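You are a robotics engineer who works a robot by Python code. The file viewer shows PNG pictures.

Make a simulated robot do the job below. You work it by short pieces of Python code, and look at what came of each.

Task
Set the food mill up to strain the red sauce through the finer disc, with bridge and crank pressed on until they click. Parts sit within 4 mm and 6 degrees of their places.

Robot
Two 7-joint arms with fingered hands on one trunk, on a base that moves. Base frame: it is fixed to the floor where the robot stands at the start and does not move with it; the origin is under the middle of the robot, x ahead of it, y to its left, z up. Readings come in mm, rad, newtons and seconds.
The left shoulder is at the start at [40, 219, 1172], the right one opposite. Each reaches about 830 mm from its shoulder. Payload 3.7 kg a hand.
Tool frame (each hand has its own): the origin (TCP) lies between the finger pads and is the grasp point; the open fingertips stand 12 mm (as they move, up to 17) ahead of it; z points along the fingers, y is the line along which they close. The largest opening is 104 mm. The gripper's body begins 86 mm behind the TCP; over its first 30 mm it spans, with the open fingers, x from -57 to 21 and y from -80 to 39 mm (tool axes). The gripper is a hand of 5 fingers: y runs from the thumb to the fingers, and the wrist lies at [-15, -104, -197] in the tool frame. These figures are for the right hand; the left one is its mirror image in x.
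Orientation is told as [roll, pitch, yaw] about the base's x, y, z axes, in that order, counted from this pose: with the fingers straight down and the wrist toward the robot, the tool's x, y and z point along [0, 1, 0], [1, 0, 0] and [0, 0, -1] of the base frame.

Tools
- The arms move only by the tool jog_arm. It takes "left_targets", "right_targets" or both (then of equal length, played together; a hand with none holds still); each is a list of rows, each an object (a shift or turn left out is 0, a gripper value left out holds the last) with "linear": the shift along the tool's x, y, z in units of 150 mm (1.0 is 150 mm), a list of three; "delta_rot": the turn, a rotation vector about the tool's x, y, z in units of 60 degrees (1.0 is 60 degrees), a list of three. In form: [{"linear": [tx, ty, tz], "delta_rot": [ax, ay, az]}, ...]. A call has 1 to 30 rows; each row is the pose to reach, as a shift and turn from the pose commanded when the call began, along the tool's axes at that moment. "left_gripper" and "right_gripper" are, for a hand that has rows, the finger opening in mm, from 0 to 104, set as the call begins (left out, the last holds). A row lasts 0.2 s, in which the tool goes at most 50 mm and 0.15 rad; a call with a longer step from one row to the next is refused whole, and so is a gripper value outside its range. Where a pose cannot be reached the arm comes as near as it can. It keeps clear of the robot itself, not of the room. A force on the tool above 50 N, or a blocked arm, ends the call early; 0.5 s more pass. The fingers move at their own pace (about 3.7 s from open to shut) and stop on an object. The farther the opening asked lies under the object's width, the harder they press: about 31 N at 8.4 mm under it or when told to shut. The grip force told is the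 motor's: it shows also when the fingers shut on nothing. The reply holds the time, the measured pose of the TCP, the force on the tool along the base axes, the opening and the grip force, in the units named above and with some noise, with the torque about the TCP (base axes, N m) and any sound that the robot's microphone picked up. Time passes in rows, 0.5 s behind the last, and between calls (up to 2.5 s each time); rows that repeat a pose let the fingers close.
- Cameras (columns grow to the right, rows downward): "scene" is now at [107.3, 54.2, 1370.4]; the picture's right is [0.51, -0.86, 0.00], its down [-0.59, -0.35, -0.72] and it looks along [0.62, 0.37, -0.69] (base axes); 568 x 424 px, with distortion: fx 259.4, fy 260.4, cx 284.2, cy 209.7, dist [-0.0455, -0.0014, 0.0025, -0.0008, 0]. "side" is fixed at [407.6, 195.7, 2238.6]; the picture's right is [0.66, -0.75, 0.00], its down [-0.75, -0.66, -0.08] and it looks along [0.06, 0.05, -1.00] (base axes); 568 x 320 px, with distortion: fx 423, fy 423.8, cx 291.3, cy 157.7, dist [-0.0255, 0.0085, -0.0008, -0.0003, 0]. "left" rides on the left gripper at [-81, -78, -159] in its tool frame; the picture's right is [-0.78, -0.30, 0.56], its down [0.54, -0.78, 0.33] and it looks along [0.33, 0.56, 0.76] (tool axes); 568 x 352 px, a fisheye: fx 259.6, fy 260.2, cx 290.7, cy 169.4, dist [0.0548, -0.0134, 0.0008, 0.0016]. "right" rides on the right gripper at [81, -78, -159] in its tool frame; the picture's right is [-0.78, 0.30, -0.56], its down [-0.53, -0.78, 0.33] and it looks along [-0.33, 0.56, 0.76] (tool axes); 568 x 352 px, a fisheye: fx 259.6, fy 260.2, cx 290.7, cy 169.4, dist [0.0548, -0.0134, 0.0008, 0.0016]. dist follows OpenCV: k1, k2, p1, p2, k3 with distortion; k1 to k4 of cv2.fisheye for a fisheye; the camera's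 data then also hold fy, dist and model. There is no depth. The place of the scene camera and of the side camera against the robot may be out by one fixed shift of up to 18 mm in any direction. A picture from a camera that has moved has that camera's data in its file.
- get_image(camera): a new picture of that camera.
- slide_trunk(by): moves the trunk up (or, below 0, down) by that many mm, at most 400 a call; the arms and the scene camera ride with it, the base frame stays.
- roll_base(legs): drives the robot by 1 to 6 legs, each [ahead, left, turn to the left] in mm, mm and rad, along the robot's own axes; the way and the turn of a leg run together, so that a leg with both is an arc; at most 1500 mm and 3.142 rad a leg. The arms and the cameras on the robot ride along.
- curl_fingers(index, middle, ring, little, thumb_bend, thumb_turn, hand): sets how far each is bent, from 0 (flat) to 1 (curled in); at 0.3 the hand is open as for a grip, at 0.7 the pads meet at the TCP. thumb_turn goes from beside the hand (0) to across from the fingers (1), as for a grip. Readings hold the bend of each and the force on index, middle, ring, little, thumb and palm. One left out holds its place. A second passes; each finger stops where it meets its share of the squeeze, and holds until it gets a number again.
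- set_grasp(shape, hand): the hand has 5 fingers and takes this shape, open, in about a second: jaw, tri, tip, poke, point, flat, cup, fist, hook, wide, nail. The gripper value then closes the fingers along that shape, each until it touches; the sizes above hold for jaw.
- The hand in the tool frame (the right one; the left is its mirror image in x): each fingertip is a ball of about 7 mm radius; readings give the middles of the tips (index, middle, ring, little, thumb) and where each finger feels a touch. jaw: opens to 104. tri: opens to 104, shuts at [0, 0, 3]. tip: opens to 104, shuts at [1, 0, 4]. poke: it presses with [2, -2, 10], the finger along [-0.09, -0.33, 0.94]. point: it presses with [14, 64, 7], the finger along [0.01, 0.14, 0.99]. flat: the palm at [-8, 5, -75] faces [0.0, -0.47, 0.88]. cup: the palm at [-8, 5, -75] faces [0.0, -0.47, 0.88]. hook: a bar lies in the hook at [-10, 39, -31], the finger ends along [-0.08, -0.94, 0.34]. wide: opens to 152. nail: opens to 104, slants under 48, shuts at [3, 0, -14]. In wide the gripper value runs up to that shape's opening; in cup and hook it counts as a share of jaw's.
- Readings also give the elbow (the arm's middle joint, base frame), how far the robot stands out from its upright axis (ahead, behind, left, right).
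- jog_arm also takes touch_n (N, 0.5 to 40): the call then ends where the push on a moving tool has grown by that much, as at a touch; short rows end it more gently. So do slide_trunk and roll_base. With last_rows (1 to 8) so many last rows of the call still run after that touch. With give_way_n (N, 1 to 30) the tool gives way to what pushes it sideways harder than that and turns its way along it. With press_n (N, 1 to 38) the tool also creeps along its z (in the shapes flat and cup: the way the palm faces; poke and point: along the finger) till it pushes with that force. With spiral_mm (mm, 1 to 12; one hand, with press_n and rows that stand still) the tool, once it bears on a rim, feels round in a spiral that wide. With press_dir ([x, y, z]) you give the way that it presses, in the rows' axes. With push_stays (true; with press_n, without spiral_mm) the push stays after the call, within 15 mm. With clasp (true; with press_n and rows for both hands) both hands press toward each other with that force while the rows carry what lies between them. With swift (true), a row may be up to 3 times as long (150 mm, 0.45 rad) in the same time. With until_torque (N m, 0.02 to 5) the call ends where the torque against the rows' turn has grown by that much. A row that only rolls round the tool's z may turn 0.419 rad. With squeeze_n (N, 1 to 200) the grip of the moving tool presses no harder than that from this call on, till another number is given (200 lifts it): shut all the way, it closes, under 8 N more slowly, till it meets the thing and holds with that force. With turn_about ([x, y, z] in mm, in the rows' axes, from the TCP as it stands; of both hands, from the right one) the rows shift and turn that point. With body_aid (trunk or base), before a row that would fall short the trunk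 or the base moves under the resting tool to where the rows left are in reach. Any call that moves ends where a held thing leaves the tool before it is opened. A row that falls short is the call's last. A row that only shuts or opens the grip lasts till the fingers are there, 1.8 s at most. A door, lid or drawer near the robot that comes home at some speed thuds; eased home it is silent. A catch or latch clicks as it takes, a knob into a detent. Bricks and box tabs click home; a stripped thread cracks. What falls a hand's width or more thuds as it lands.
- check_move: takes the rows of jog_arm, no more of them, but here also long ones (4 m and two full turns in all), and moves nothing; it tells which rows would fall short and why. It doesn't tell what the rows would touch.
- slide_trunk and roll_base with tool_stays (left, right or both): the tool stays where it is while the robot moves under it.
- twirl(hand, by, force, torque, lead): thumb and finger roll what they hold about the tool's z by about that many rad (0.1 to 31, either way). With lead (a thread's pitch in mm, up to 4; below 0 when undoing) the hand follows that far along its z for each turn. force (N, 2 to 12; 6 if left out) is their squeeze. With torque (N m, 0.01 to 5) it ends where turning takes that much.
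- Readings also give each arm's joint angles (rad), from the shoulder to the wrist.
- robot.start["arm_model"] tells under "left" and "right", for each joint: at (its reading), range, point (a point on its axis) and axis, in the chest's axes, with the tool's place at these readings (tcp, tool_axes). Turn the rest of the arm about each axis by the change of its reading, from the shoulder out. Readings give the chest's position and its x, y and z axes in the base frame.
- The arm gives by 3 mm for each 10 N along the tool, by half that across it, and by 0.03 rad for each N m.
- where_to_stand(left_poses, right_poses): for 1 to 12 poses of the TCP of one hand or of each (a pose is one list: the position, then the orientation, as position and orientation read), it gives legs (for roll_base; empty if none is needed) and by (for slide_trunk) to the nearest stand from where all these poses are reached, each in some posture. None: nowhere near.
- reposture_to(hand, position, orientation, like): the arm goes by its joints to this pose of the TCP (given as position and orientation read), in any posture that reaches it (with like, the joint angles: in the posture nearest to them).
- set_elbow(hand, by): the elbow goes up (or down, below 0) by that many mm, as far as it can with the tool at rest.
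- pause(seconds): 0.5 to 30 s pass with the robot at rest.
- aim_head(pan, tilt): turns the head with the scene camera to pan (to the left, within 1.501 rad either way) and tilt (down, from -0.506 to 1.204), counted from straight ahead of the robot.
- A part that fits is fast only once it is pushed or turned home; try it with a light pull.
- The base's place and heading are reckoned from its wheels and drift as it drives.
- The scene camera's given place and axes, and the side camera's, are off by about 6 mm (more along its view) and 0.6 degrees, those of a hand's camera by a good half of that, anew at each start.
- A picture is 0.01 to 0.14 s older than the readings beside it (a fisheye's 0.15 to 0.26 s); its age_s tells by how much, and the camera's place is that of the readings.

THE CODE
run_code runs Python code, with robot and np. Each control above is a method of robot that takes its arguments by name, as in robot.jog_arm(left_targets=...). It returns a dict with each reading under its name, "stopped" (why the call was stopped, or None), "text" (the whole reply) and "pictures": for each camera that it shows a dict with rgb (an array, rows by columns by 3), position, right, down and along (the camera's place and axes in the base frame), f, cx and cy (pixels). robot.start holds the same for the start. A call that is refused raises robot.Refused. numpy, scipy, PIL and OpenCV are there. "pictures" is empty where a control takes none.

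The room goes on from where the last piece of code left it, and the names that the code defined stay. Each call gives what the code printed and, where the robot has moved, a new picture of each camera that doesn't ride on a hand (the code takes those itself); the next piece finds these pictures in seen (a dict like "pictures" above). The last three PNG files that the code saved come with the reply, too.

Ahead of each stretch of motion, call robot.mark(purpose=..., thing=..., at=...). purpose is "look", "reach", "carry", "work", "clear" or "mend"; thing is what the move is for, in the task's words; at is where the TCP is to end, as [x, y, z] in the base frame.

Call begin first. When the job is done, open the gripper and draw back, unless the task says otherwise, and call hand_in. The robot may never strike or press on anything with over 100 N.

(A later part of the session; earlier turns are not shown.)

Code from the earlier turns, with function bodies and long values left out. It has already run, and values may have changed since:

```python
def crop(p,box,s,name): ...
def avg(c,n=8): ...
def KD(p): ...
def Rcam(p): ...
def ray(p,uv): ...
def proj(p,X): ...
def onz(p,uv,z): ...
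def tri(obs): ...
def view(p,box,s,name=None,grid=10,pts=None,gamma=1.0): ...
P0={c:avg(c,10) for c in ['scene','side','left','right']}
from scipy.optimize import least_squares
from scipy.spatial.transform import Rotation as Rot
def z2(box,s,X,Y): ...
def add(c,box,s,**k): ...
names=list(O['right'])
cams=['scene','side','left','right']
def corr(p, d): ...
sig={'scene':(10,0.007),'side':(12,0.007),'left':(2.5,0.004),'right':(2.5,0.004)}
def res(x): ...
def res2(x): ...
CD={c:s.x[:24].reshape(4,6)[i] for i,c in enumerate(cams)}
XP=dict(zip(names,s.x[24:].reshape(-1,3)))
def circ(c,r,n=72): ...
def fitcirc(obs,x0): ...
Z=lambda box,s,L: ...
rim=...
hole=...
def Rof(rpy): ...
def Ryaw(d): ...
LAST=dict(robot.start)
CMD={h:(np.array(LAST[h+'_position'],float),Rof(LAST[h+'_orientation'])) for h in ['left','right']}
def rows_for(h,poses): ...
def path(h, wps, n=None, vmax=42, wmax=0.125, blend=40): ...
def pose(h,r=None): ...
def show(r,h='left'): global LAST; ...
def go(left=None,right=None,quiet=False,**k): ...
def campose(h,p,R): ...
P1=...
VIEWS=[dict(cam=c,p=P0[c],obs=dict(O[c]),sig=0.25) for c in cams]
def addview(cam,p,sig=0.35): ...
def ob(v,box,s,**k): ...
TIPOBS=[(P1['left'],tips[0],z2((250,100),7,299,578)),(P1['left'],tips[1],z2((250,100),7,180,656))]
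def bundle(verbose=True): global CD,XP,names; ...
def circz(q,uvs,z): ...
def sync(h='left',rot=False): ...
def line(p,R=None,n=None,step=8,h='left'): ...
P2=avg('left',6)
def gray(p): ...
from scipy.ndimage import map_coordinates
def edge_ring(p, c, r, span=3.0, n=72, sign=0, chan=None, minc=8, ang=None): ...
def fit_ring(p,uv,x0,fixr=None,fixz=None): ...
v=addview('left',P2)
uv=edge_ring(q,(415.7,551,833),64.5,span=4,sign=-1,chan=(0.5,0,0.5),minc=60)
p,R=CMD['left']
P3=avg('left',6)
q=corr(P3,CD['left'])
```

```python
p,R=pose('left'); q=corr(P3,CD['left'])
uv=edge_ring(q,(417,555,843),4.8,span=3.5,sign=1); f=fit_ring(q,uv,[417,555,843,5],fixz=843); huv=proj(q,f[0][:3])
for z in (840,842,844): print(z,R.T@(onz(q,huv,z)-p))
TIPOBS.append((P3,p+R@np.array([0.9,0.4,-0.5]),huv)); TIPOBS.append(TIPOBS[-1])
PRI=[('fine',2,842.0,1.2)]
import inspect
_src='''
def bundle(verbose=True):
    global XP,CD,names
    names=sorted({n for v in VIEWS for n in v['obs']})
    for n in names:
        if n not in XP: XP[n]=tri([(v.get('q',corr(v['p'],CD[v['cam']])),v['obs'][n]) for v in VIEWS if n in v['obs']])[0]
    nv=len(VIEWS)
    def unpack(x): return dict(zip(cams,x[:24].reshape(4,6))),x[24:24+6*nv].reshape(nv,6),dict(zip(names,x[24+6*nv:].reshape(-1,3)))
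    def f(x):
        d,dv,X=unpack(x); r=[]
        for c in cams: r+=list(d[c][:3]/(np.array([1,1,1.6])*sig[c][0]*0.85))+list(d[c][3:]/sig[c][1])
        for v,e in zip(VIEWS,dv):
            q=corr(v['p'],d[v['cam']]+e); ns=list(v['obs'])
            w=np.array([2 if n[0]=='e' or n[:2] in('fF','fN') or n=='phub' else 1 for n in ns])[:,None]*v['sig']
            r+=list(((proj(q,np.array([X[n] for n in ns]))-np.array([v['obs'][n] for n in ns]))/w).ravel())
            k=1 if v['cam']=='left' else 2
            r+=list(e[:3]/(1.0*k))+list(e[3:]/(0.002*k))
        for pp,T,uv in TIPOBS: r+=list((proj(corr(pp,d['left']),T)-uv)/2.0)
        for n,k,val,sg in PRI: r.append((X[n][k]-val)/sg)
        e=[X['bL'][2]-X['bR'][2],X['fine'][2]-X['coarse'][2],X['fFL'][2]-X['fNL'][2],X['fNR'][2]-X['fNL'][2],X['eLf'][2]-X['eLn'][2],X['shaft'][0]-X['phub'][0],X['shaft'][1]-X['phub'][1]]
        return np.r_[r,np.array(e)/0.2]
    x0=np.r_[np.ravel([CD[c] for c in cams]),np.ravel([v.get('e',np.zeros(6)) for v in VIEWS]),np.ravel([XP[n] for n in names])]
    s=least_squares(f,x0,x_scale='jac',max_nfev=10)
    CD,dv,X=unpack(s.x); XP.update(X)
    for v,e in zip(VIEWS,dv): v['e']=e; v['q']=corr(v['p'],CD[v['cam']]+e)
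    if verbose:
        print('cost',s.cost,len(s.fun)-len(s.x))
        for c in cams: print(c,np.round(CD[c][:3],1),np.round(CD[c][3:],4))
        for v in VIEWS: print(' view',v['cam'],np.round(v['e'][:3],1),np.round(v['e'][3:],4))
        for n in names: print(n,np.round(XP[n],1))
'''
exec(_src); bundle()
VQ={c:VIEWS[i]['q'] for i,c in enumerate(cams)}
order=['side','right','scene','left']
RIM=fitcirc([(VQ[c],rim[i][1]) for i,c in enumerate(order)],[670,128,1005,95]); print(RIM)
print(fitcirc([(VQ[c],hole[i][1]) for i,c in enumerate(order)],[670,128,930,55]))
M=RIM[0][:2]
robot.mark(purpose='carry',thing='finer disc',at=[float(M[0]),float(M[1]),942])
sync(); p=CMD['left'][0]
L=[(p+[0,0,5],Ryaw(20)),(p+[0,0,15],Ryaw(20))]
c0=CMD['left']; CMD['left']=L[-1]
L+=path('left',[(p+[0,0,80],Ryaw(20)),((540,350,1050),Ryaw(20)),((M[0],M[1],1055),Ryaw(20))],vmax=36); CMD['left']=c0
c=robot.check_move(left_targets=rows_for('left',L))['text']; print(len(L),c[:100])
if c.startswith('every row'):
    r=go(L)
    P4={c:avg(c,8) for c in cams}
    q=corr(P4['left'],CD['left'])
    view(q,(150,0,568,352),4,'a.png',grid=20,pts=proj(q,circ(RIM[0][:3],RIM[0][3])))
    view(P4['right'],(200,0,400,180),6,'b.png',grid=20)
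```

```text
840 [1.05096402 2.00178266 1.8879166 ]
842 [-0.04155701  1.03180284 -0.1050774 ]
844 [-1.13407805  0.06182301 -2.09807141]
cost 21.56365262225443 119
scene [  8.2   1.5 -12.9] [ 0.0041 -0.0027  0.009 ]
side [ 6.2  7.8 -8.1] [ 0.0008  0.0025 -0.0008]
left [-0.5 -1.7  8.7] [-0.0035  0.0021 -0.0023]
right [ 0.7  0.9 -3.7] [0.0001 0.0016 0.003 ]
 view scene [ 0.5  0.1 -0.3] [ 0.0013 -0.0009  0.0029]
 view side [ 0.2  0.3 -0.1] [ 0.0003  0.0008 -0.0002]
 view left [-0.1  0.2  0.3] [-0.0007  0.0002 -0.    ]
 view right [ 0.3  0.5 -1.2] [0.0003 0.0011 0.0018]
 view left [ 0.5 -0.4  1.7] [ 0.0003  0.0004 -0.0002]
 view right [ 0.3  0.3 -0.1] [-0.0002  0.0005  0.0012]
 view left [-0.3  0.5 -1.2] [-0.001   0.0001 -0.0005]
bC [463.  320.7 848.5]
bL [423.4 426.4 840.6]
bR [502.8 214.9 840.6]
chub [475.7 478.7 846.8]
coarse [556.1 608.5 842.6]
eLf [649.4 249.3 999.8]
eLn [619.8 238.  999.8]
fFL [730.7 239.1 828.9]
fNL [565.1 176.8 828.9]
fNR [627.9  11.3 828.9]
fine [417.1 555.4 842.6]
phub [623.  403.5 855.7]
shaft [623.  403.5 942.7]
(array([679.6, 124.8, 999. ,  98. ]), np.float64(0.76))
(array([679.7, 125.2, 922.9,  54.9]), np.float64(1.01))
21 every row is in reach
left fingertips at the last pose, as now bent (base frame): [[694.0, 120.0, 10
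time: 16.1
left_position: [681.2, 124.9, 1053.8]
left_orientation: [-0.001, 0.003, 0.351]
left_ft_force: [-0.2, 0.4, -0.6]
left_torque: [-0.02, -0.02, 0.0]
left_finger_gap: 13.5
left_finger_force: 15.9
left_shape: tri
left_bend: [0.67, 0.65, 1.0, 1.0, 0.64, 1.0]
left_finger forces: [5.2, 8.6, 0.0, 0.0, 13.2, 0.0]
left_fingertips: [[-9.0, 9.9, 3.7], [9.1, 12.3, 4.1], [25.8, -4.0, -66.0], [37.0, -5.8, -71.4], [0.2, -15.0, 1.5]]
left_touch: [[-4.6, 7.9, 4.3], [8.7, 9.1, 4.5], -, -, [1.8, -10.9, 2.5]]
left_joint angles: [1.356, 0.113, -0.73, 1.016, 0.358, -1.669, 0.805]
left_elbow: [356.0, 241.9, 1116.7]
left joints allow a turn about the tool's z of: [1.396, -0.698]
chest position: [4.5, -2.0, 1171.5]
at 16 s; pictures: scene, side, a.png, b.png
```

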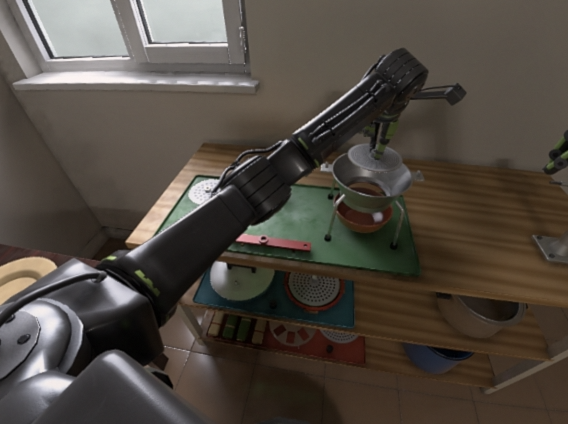

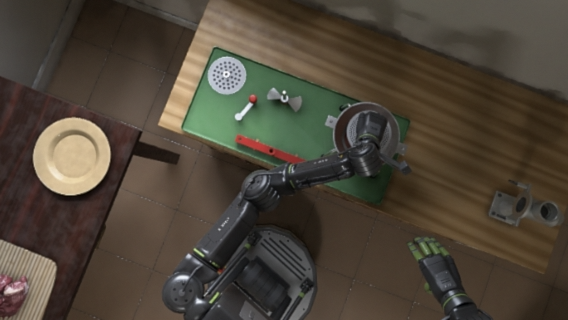

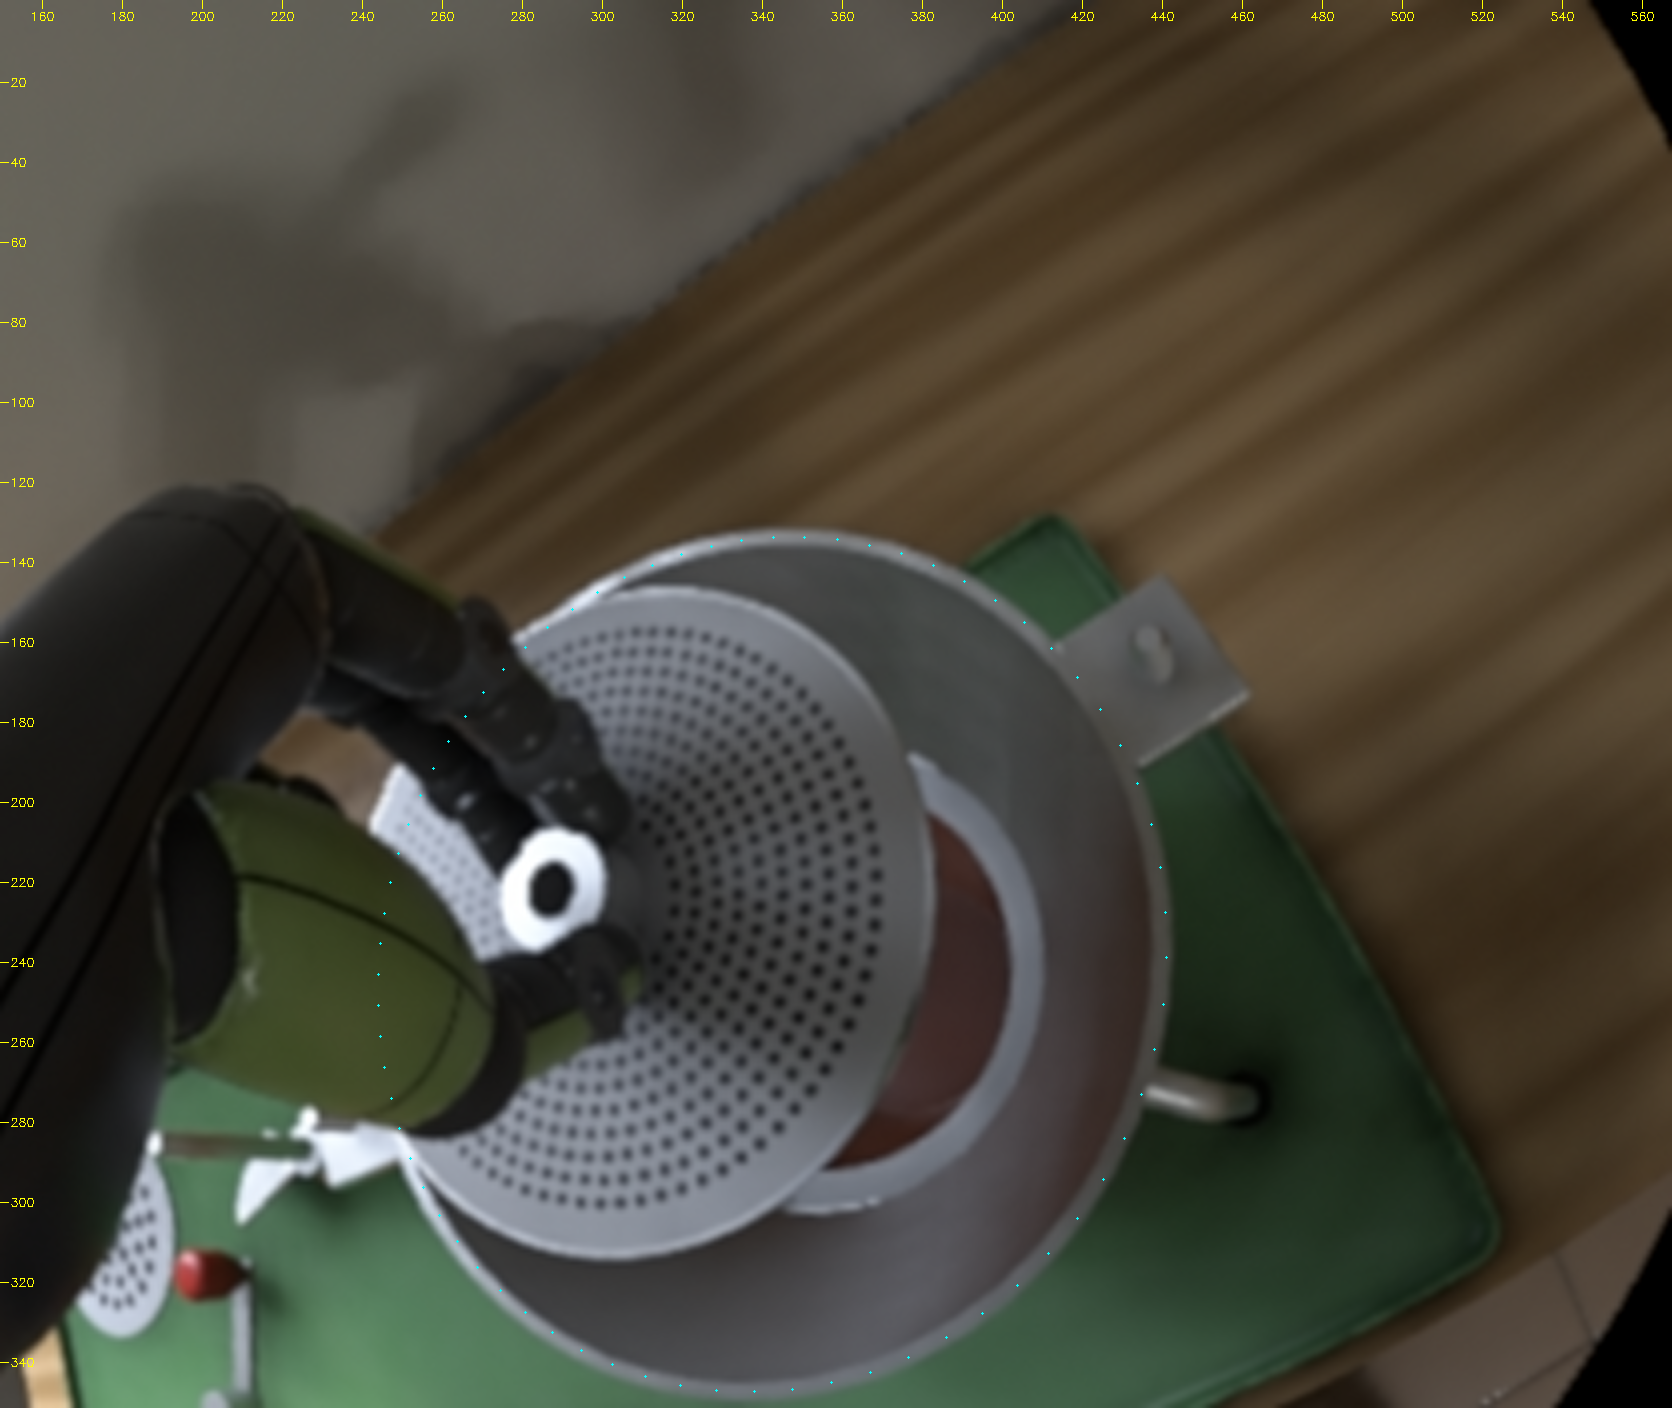

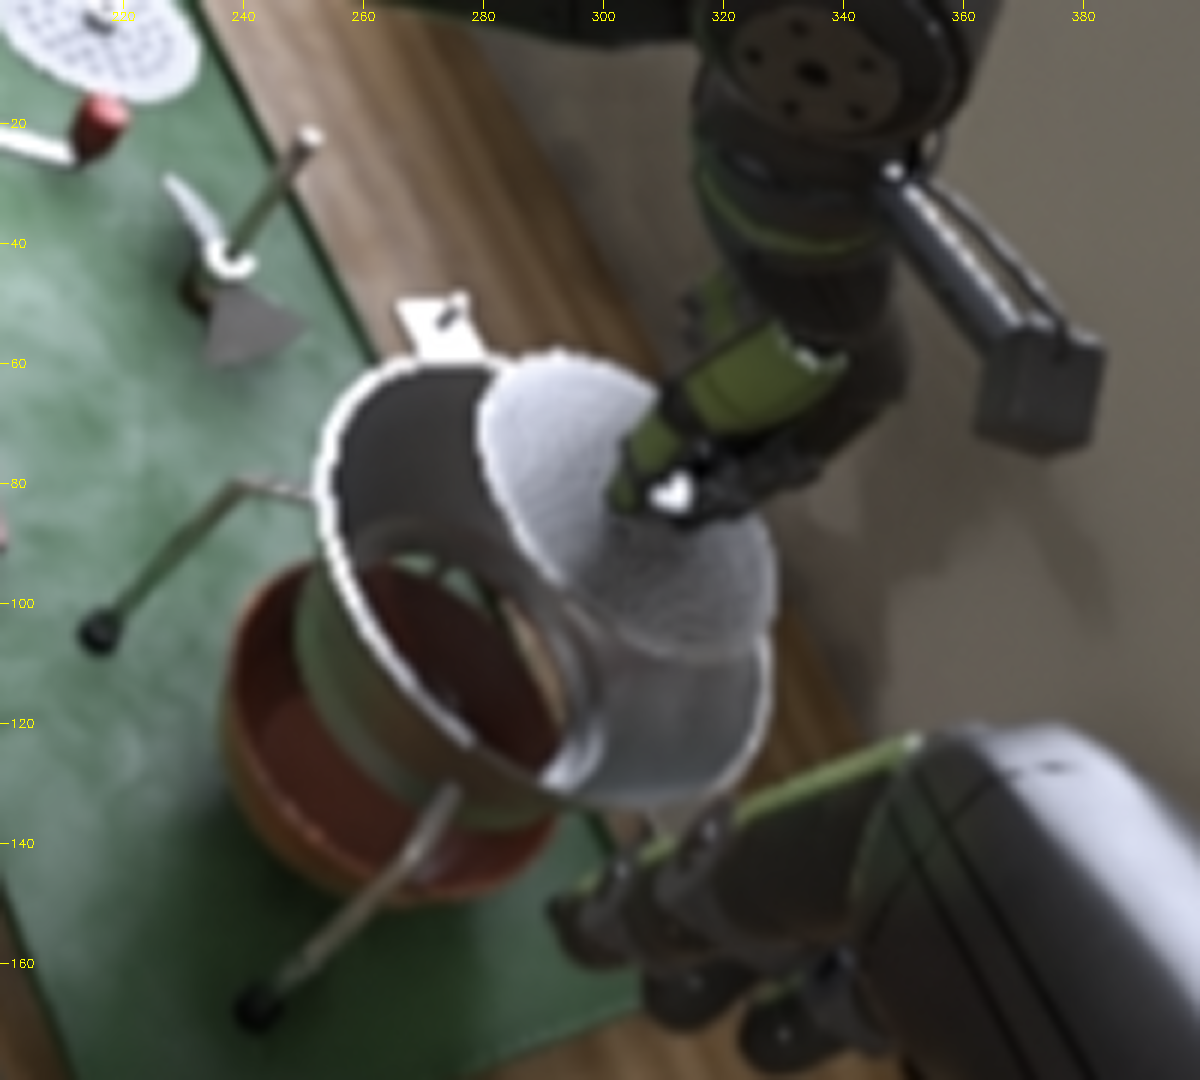

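```python
p,R=pose('left'); q=corr(P4['left'],CD['left'])
uvr=edge_ring(q,(679.6,124.8,999),100,span=3,sign=-1,chan=(0,0,1),minc=25,n=120)
for z in (997,999,1001): print('rim outer',fit_ring(q,uvr,[680,125,z,100],fixz=z))
uvh=edge_ring(q,(679.6,124.8,923),55,span=4,sign=1,chan=(-1,0,1),minc=25,n=120)
for z in (921,923,925): print('hole',fit_ring(q,uvh,[680,125,z,55],fixz=z))
def fit_tilt(q,uv,c0,r,n0=(0,0)):
    d=ray(q,uv); o=q['position']
    def f(x):
        n=np.array([x[3],x[4],1.]); t=((x[:3]-o)@n)/(d@n); X=o+d*t[:,None]
        return np.linalg.norm(X-x[:3],axis=1)-r
    s=least_squares(f,[*c0,*n0],loss='cauchy',f_scale=0.3); return np.round(s.x[:3],1),np.round(np.degrees(s.x[3:]),1),np.round(np.median(np.abs(s.fun)),2)
q3=corr(P3,CD['left'])
uv3=edge_ring(q3,(417,555.5,826.7),64.5,span=4,sign=-1,chan=(0.5,0,0.5),minc=40,n=120)
f3=fit_ring(q3,uv3,[417,555,826.7,64],fixz=826.7); print('on table',f3,fit_tilt(q3,uv3,f3[0][:3],f3[0][3]))
RD=f3[0][3]
uvd=edge_ring(q,p+R@[1.5,0,15.2],RD,span=3,sign=-1,minc=25,n=120)
print('held',fit_ring(q,uvd,[*p[:2],1038,RD],fixr=RD),fit_tilt(q,uvd,p-[0,0,15],RD))
view(q,(230,120,480,352),6,'a.png',pts=list(uvr)+list(uvh)+list(uvd))
view(q,(405,135,470,200),16,'b.png',gamma=0.7);
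```

```text
rim outer (array([680.2 , 127.13, 997.  , 101.28]), np.float64(0.12), 76)
rim outer (array([679.84, 126.15, 999.  , 100.32]), np.float64(0.12), 76)
rim outer (array([ 679.49,  125.16, 1001.  ,   99.35]), np.float64(0.12), 76)
hole (array([680.06, 126.84, 921.  ,  55.69]), np.float64(0.15), 45)
hole (array([679.8 , 126.12, 923.  ,  55.31]), np.float64(0.15), 45)
hole (array([679.54, 125.4 , 925.  ,  54.92]), np.float64(0.14), 45)
on table (array([416.37, 555.27, 826.7 ,  65.39]), np.float64(0.1), 89) (array([416.4, 555.2, 826.9]), array([0.3, 0.3]), np.float64(0.1))
held (array([ 681.45,  127.14, 1041.85,   65.39]), np.float64(0.16), 68) (array([ 681.6,  127. , 1041.7]), array([1.1, 0.4]), np.float64(0.08))
at 16 s; pictures: a.png, b.png
```

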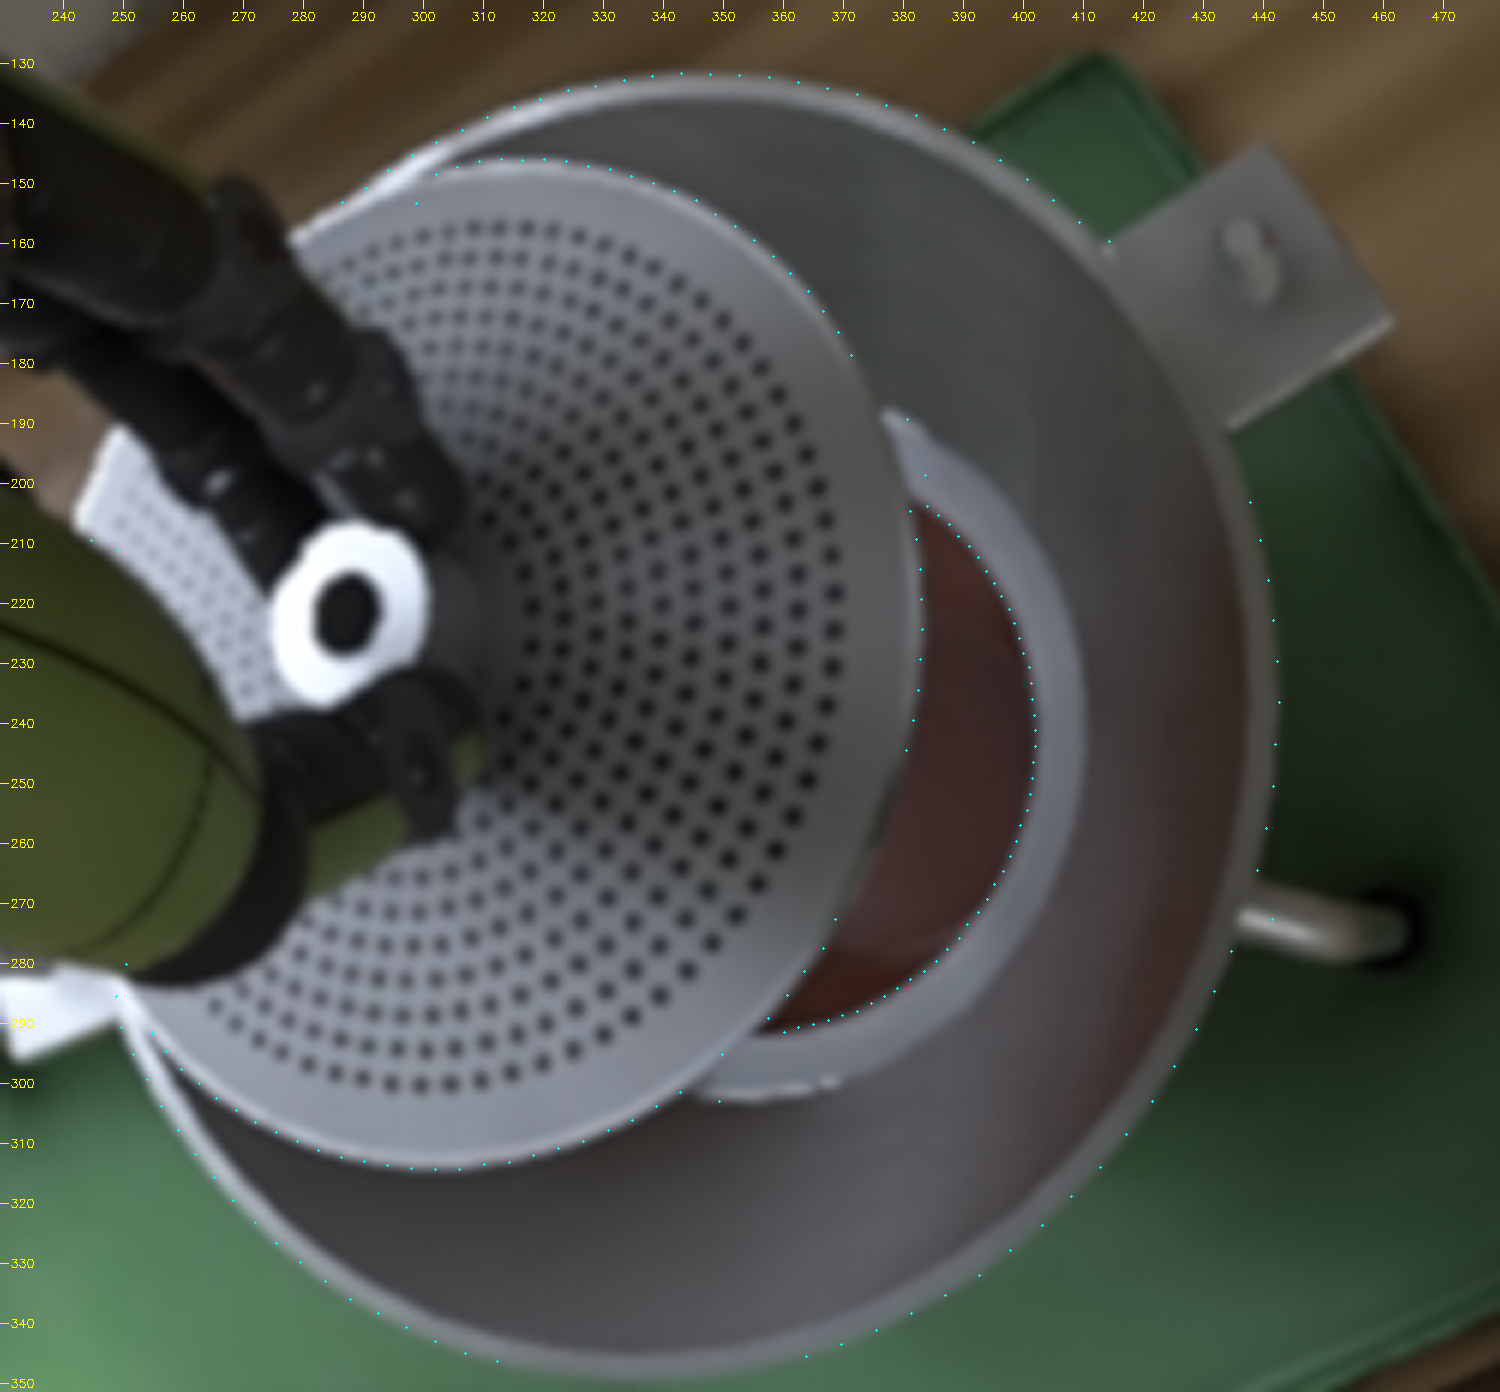

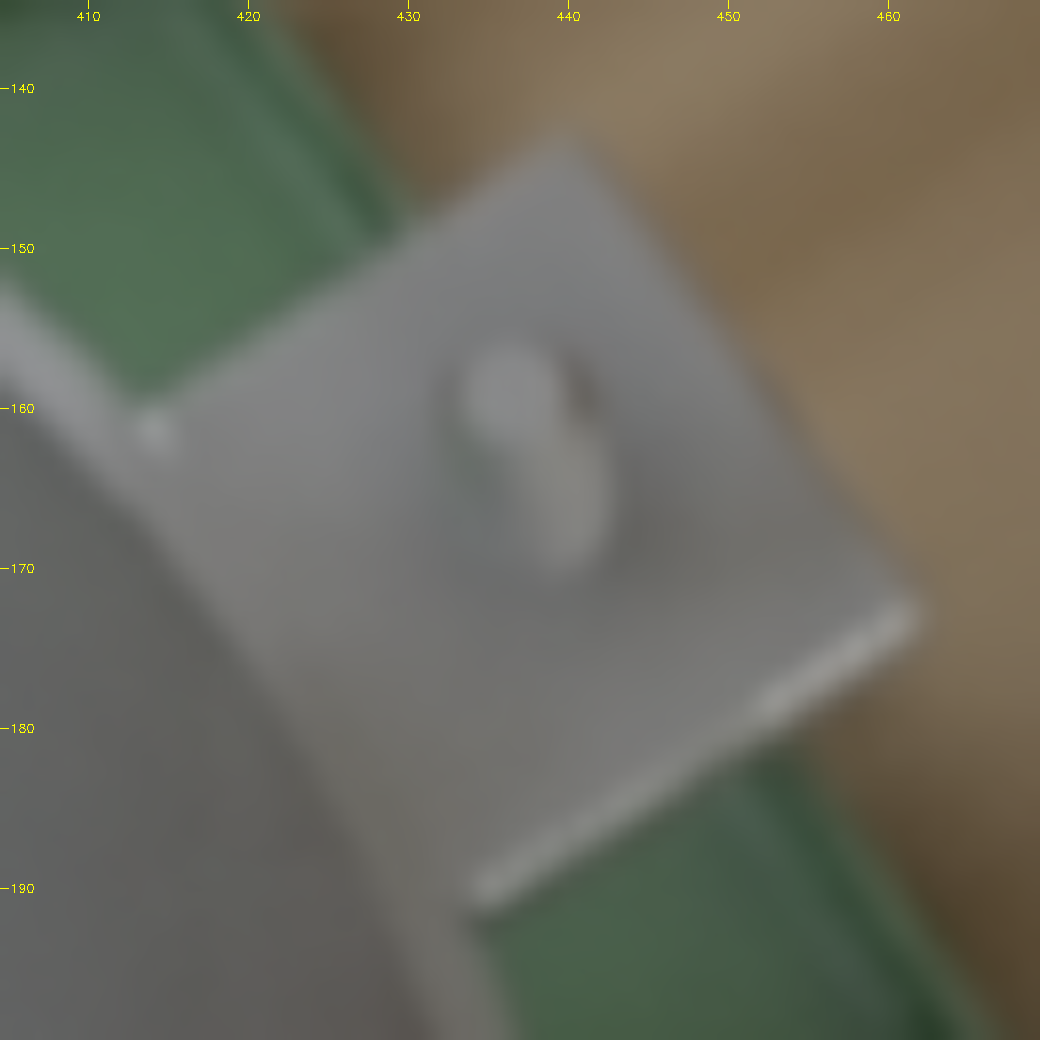

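```python
for nm,pp,pos,rpy in [('0',P0['left'],[376.3,445.5,1234.1],[-0.001,0.001,0.002]),('1',P1['left'],[413.3,550.5,938.2],[-0.002,0.003,0.351]),('2',P2,[416.7,554.2,845.3],[-0.002,0.003,0.351]),('3',P3,[415.7,554.2,841.9],[-0.002,0.005,0.351]),('4',P4['left'],[681.2,124.9,1053.8],[-0.001,0.003,0.351])]:
    R_=Rof(rpy); print(nm,np.round(R_.T@(pp['position']-pos),1),np.round(R_.T@pp['along'],4),pp['position'])
print(robot.get_image(camera='left')['text'])
view(q3,(230,120,480,352),5,'a.png',pts=list(uv3));
print(fit_ring(q,uvd,[*p[:2],1038,RD],fixz=1038.6))
```

```text
0 [ -81.4  -77.4 -159.6] [0.3328 0.5564 0.7614] [ 299.2  364.1 1393.9]
1 [ -82.1  -78.9 -158.6] [0.3347 0.5556 0.7611] [ 367.8  446.7 1097.2]
2 [ -82.6  -77.1 -157.1] [0.3333 0.5551 0.7621] [ 373.   450.6 1002.8]
3 [ -84.1  -78.2 -155.6] [0.3349 0.557  0.7601] [371.8 448.9 998.1]
4 [ -84.4  -77.6 -158.7] [0.3366 0.5554 0.7604] [ 637.7   19.3 1212.8]
taken
(array([ 682.21,  129.18, 1038.6 ,   66.67]), np.float64(0.17), 68)
at 16 s; pictures: a.png
```

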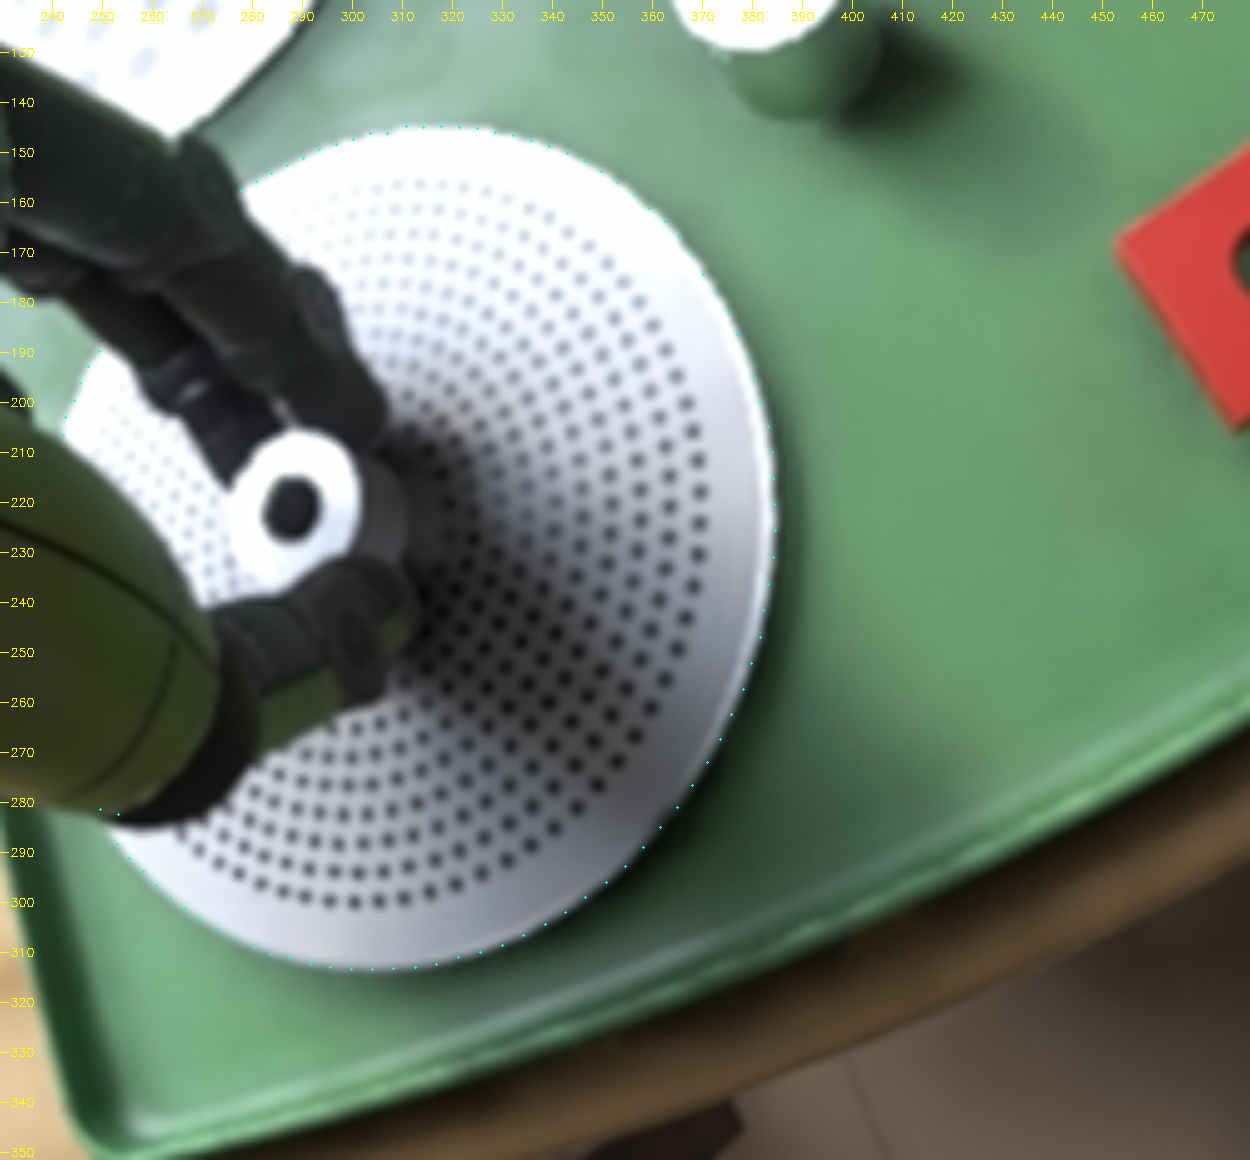

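```python
TIPOBS=TIPOBS[:2]
def rel(d,R=None,h='left'): return (CMD[h][0]+np.array(d,float),CMD[h][1] if R is None else R)
r=go(path('left',[rel((-1.7,-1.0,-94))],vmax=28))
P5=avg('left',8); q=corr(P5,CD['left']); p,R=CMD['left']
uvr=edge_ring(q,(679.8,126.1,999),100.3,span=3.5,sign=-1,chan=(0,0,1),minc=25,n=120)
for rr in (99.5,100.3,101): print('rim outer',fit_ring(q,uvr,[680,125,999,rr],fixr=rr))
uvd=edge_ring(q,p+R@[1.5,0,13],RD,span=3,sign=-1,minc=20,n=120)
print('held',fit_ring(q,uvd,[*p[:2],p[2]-13,RD],fixr=RD))
view(q,(150,0,568,352),4,'a.png',grid=20,pts=list(uvr)+list(uvd));
```

```text
time: 17.8
left_position: [679.3, 124.9, 960.6]
left_orientation: [-0.002, 0.003, 0.351]
left_ft_force: [0.2, -0.2, -0.6]
left_torque: [0.03, -0.02, -0.03]
left_finger_gap: 13.5
left_finger_force: 16.0
left_shape: tri
left_bend: [0.67, 0.65, 1.0, 1.0, 0.64, 1.0]
left_finger forces: [5.1, 8.8, 0.0, 0.1, 13.0, 0.0]
left_fingertips: [[-7.8, 11.3, 4.3], [9.1, 12.3, 4.1], [25.8, -4.0, -66.0], [37.0, -5.8, -71.4], [0.2, -15.0, 1.5]]
left_touch: [[-5.1, 7.8, 3.6], [7.6, 8.9, 4.3], -, -, [1.7, -10.5, 3.6]]
left_joint angles: [1.171, 0.143, -0.756, 1.079, 0.295, -1.548, 0.864]
left_elbow: [335.5, 250.9, 1063.9]
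left joints allow a turn about the tool's z of: [1.396, -0.698]
chest position: [4.4, -1.9, 1171.5]
rim outer (array([ 678.44,  123.95, 1000.29,   99.5 ]), np.float64(0.09), 60)
rim outer (array([678.76, 124.74, 999.38, 100.3 ]), np.float64(0.09), 60)
rim outer (array([679.04, 125.44, 998.59, 101.  ]), np.float64(0.09), 60)
held (array([677.52, 128.46, 947.28,  65.39]), np.float64(0.15), 63)
at 18 s; pictures: scene, side, a.png
```

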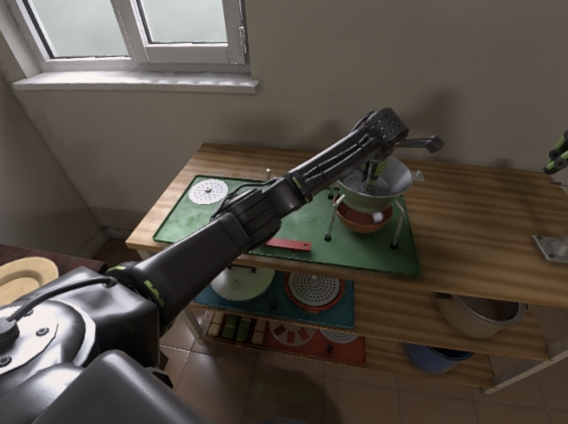

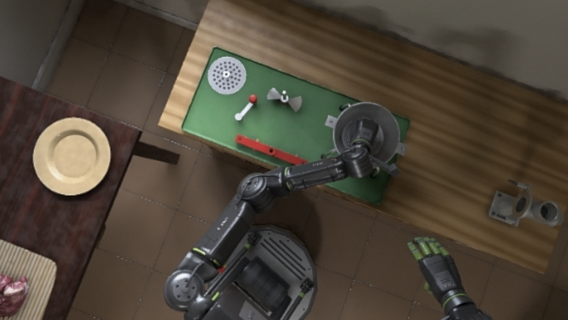

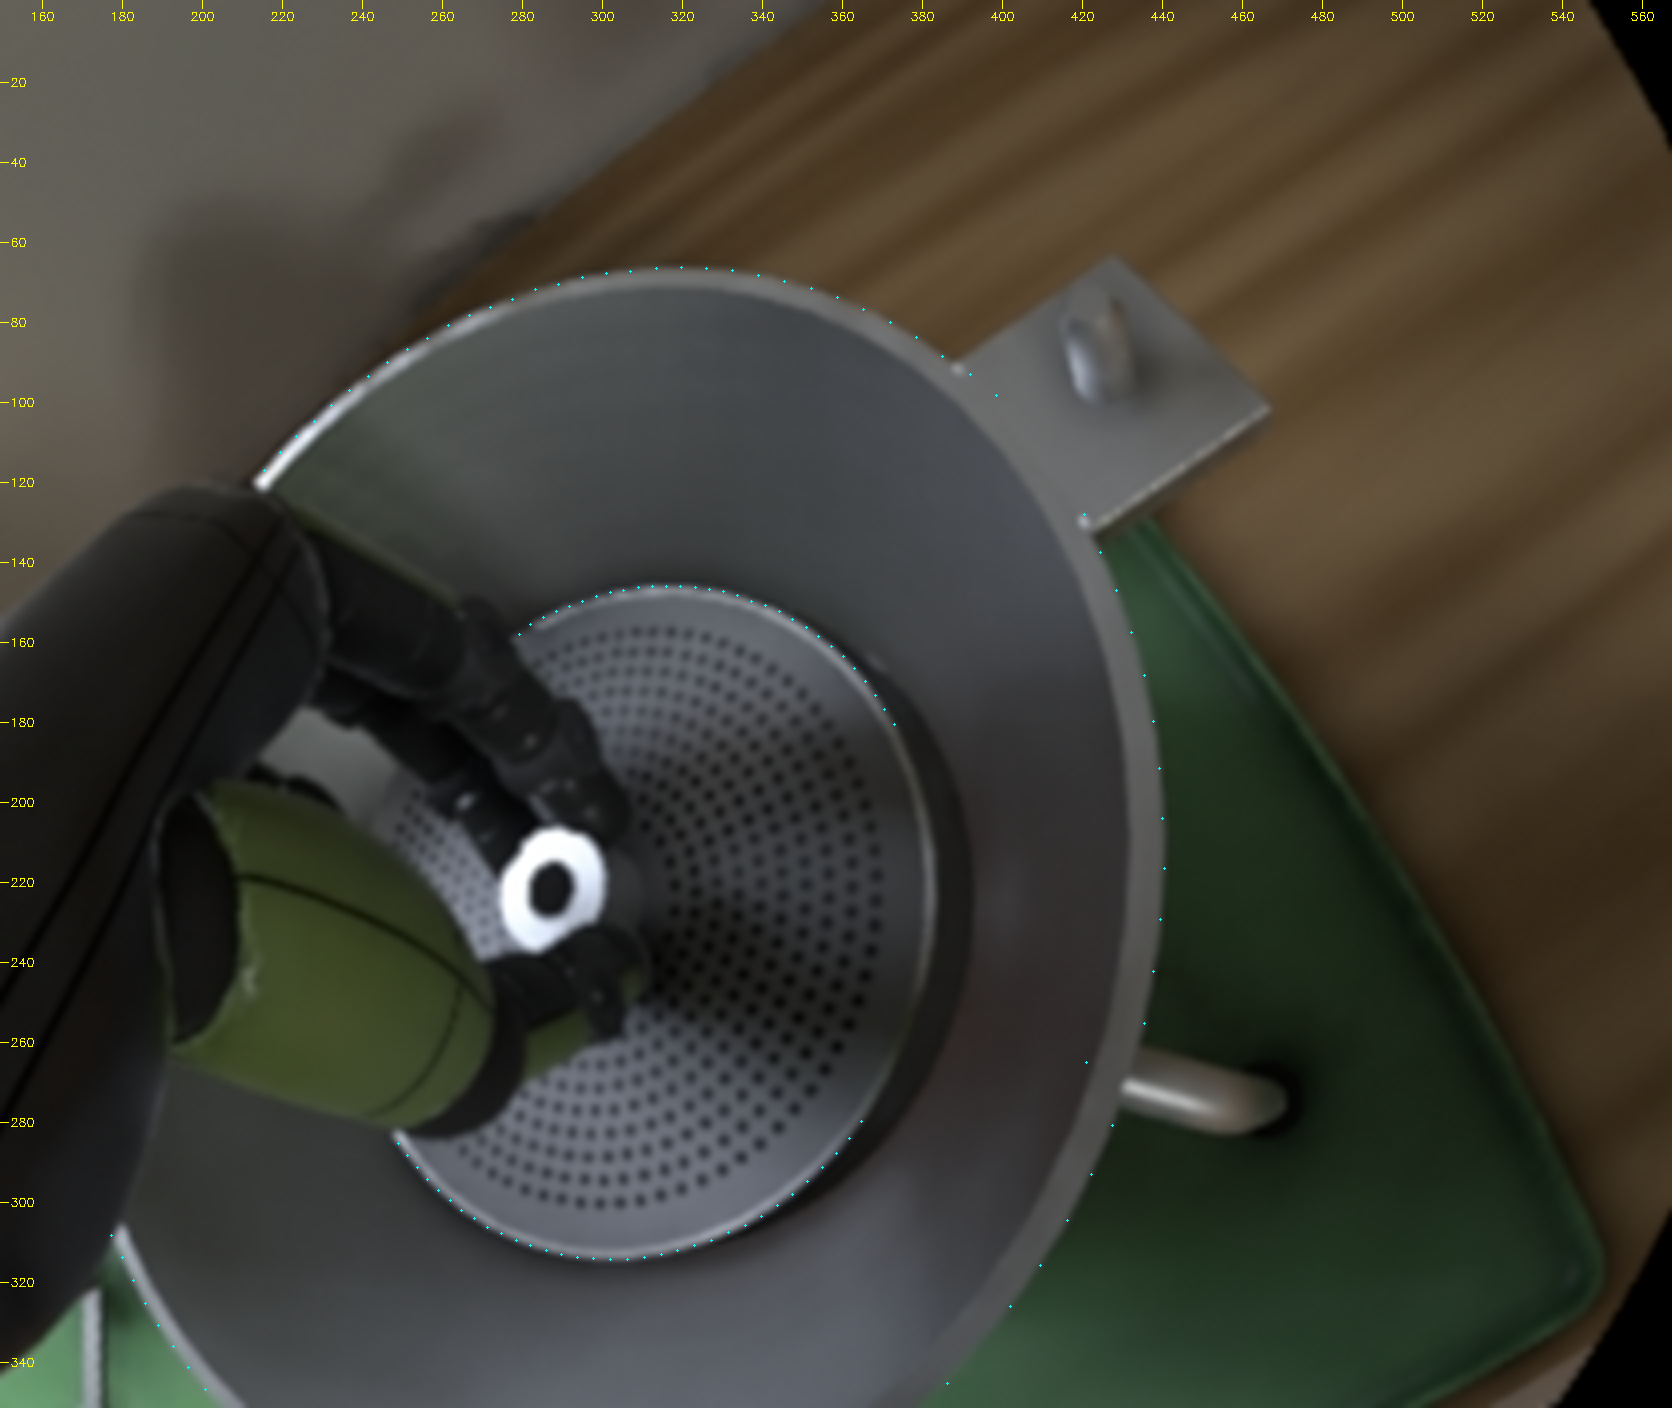

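```python
AM=robot.start['arm_model']['left']
def fk(qj,chest,axes=np.eye(3)):
    T=np.eye(4)
    for a,pt,q0,qq in zip(AM['axis'],AM['point'],AM['at'],qj):
        a=np.array(a)/np.linalg.norm(a); Rj=Rot.from_rotvec(a*(qq-q0)).as_matrix(); Tj=np.eye(4); Tj[:3,:3]=Rj; Tj[:3,3]=np.array(pt)-Rj@pt; T=T@Tj
    A=np.array(axes).T
    return np.array(chest)+A@(T[:3,:3]@AM['tcp']+T[:3,3]), A@T[:3,:3]@np.array(AM['tool_axes']).T
print(LAST['chest axes'])
a=fk([1.356, 0.113, -0.73, 1.016, 0.358, -1.669, 0.805],[4.5,-2,1171.5],LAST['chest axes']); b=fk(LAST['left_joint angles'],LAST['chest position'],LAST['chest axes'])
print(a[0],b[0],b[0]-a[0],P5['position']-P4['left']['position'])
q4=corr(P4['left'],CD['left'])
uvr4=edge_ring(q4,(679.6,124.8,999),100,span=3,sign=-1,chan=(0,0,1),minc=25,n=120)
print(fit_tilt(q4,uvr4,(679,125,999),100.3),fit_tilt(q,uvr,(679,125,999),100.3))
ui4=edge_ring(q4,(679.8,126.1,999),96.5,span=2.2,sign=1,minc=8,n=120); ui5=edge_ring(q,(678.8,124.7,999.3),96.5,span=2.2,sign=1,minc=8,n=120)
print(fit_ring(q4,ui4,[680,125,999,96.5],fixr=96.5),fit_ring(q,ui5,[680,125,999,96.5],fixr=96.5))
e4=np.array(Z((405,135),16,[(566,125),(925,613)])); e5=np.array(Z((150,0),4,[(1114,255),(1272,408)]))
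print(onz(q4,e4,999),onz(q,e5,999.3))
print(onz(q4,z2((150,0),4,1243,1099),829),onz(q,z2((150,0),4,1264,1100),829))
print(P4['left']['right'],P5['right'],P4['left']['along'],P5['along'])
```

```text
[[1.0, 0.0, -0.0032], [0.0, 1.0, 0.0008], [0.0032, -0.0008, 1.0]]
[ 680.13802701  120.15241725 1054.3475421 ] [677.99120006 121.5899768  961.78893684] [ -2.14682696   1.43755956 -92.55860526] [ -4.2   1.8 -94.3]
(array([679.8, 126.1, 998.9]), array([-0.1, -0.3]), np.float64(0.09)) (array([678.7, 124.7, 999.3]), array([-0.1, -0.1]), np.float64(0.08))
(array([679.78, 126.09, 998.39,  96.5 ]), np.float64(0.1), 92) (array([678.64, 124.64, 999.04,  96.5 ]), np.float64(0.08), 67)
[[739.15989065  13.64063044 999.        ]
 [709.21125726   2.35934182 999.        ]] [[737.26277435  11.96038962 999.3       ]
 [707.66654027   0.75455438 999.3       ]]
[628.01174049  12.29822133 829.        ] [626.5734656   10.99698352 829.        ]
[-0.0106 -0.8308 -0.5564] [-0.0119 -0.8322 -0.5542] [ 0.4039  0.5055 -0.7624] [ 0.4054  0.5027 -0.7635]
at 18 s; pictures: none, as the robot has not moved
```

```python
p,R=CMD['left']
L=[(p+[0.6,-1.8,-3],R),(p+[1.2,-3.4,-6],R)]+[(p+[1.2,-3.4,-z],R) for z in (10,13,16,18,20,21.5,23,24.5,26,27.5)]
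r=go(L,touch_n=2.5)
P6=avg('left',8); q=corr(P6,CD['left']); p,R=pose('left')
uvr=edge_ring(q,(679.3,125.3,999),100.3,span=3.5,sign=-1,chan=(0,0,1),minc=25,n=120)
print('rim outer',fit_ring(q,uvr,[680,125,999,100.3],fixr=100.3))
uvd=edge_ring(q,p+R@[2,0,13],RD,span=3,sign=-1,minc=20,n=120)
print('held',fit_tilt(q,uvd,p-[0,0,13],RD))
view(q,(150,0,568,352),4,'a.png',grid=20);
```

```text
time: 20.2
left_position: [680.3, 120.7, 939.6]
left_orientation: [-0.001, 0.003, 0.351]
left_ft_force: [-0.5, 2.5, 2.1]
left_torque: [0.0, -0.05, -0.03]
left_finger_gap: 13.3
left_finger_force: 15.9
left_shape: tri
left_bend: [0.68, 0.65, 1.0, 1.0, 0.64, 1.0]
left_finger forces: [5.0, 9.8, 0.1, 0.0, 12.4, 0.0]
left_fingertips: [[-7.8, 11.3, 4.3], [10.0, 14.5, 3.6], [25.8, -4.0, -66.0], [37.0, -5.8, -71.4], [0.4, -14.4, 2.9]]
left_touch: [[-4.6, 7.7, 4.7], [8.2, 9.7, 4.1], -, -, [3.1, -10.0, 2.3]]
left_joint angles: [1.143, 0.129, -0.764, 1.052, 0.274, -1.508, 0.88]
left_elbow: [336.0, 244.2, 1053.0]
left joints allow a turn about the tool's z of: [1.396, -0.698]
chest position: [4.1, -1.8, 1171.5]
stopped in row 10 (left hand): the force on the tool changed by as much as was asked; the commanded pose now lies on the row's line, as far along as the tool got
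rim outer (array([ 679.88,  125.38, 1000.01,  100.3 ]), np.float64(0.1), 45)
held (array([680.1, 124.5, 926.9]), array([0.9, 0.6]), np.float64(0.14))
at 20 s; pictures: scene, side, a.png
```

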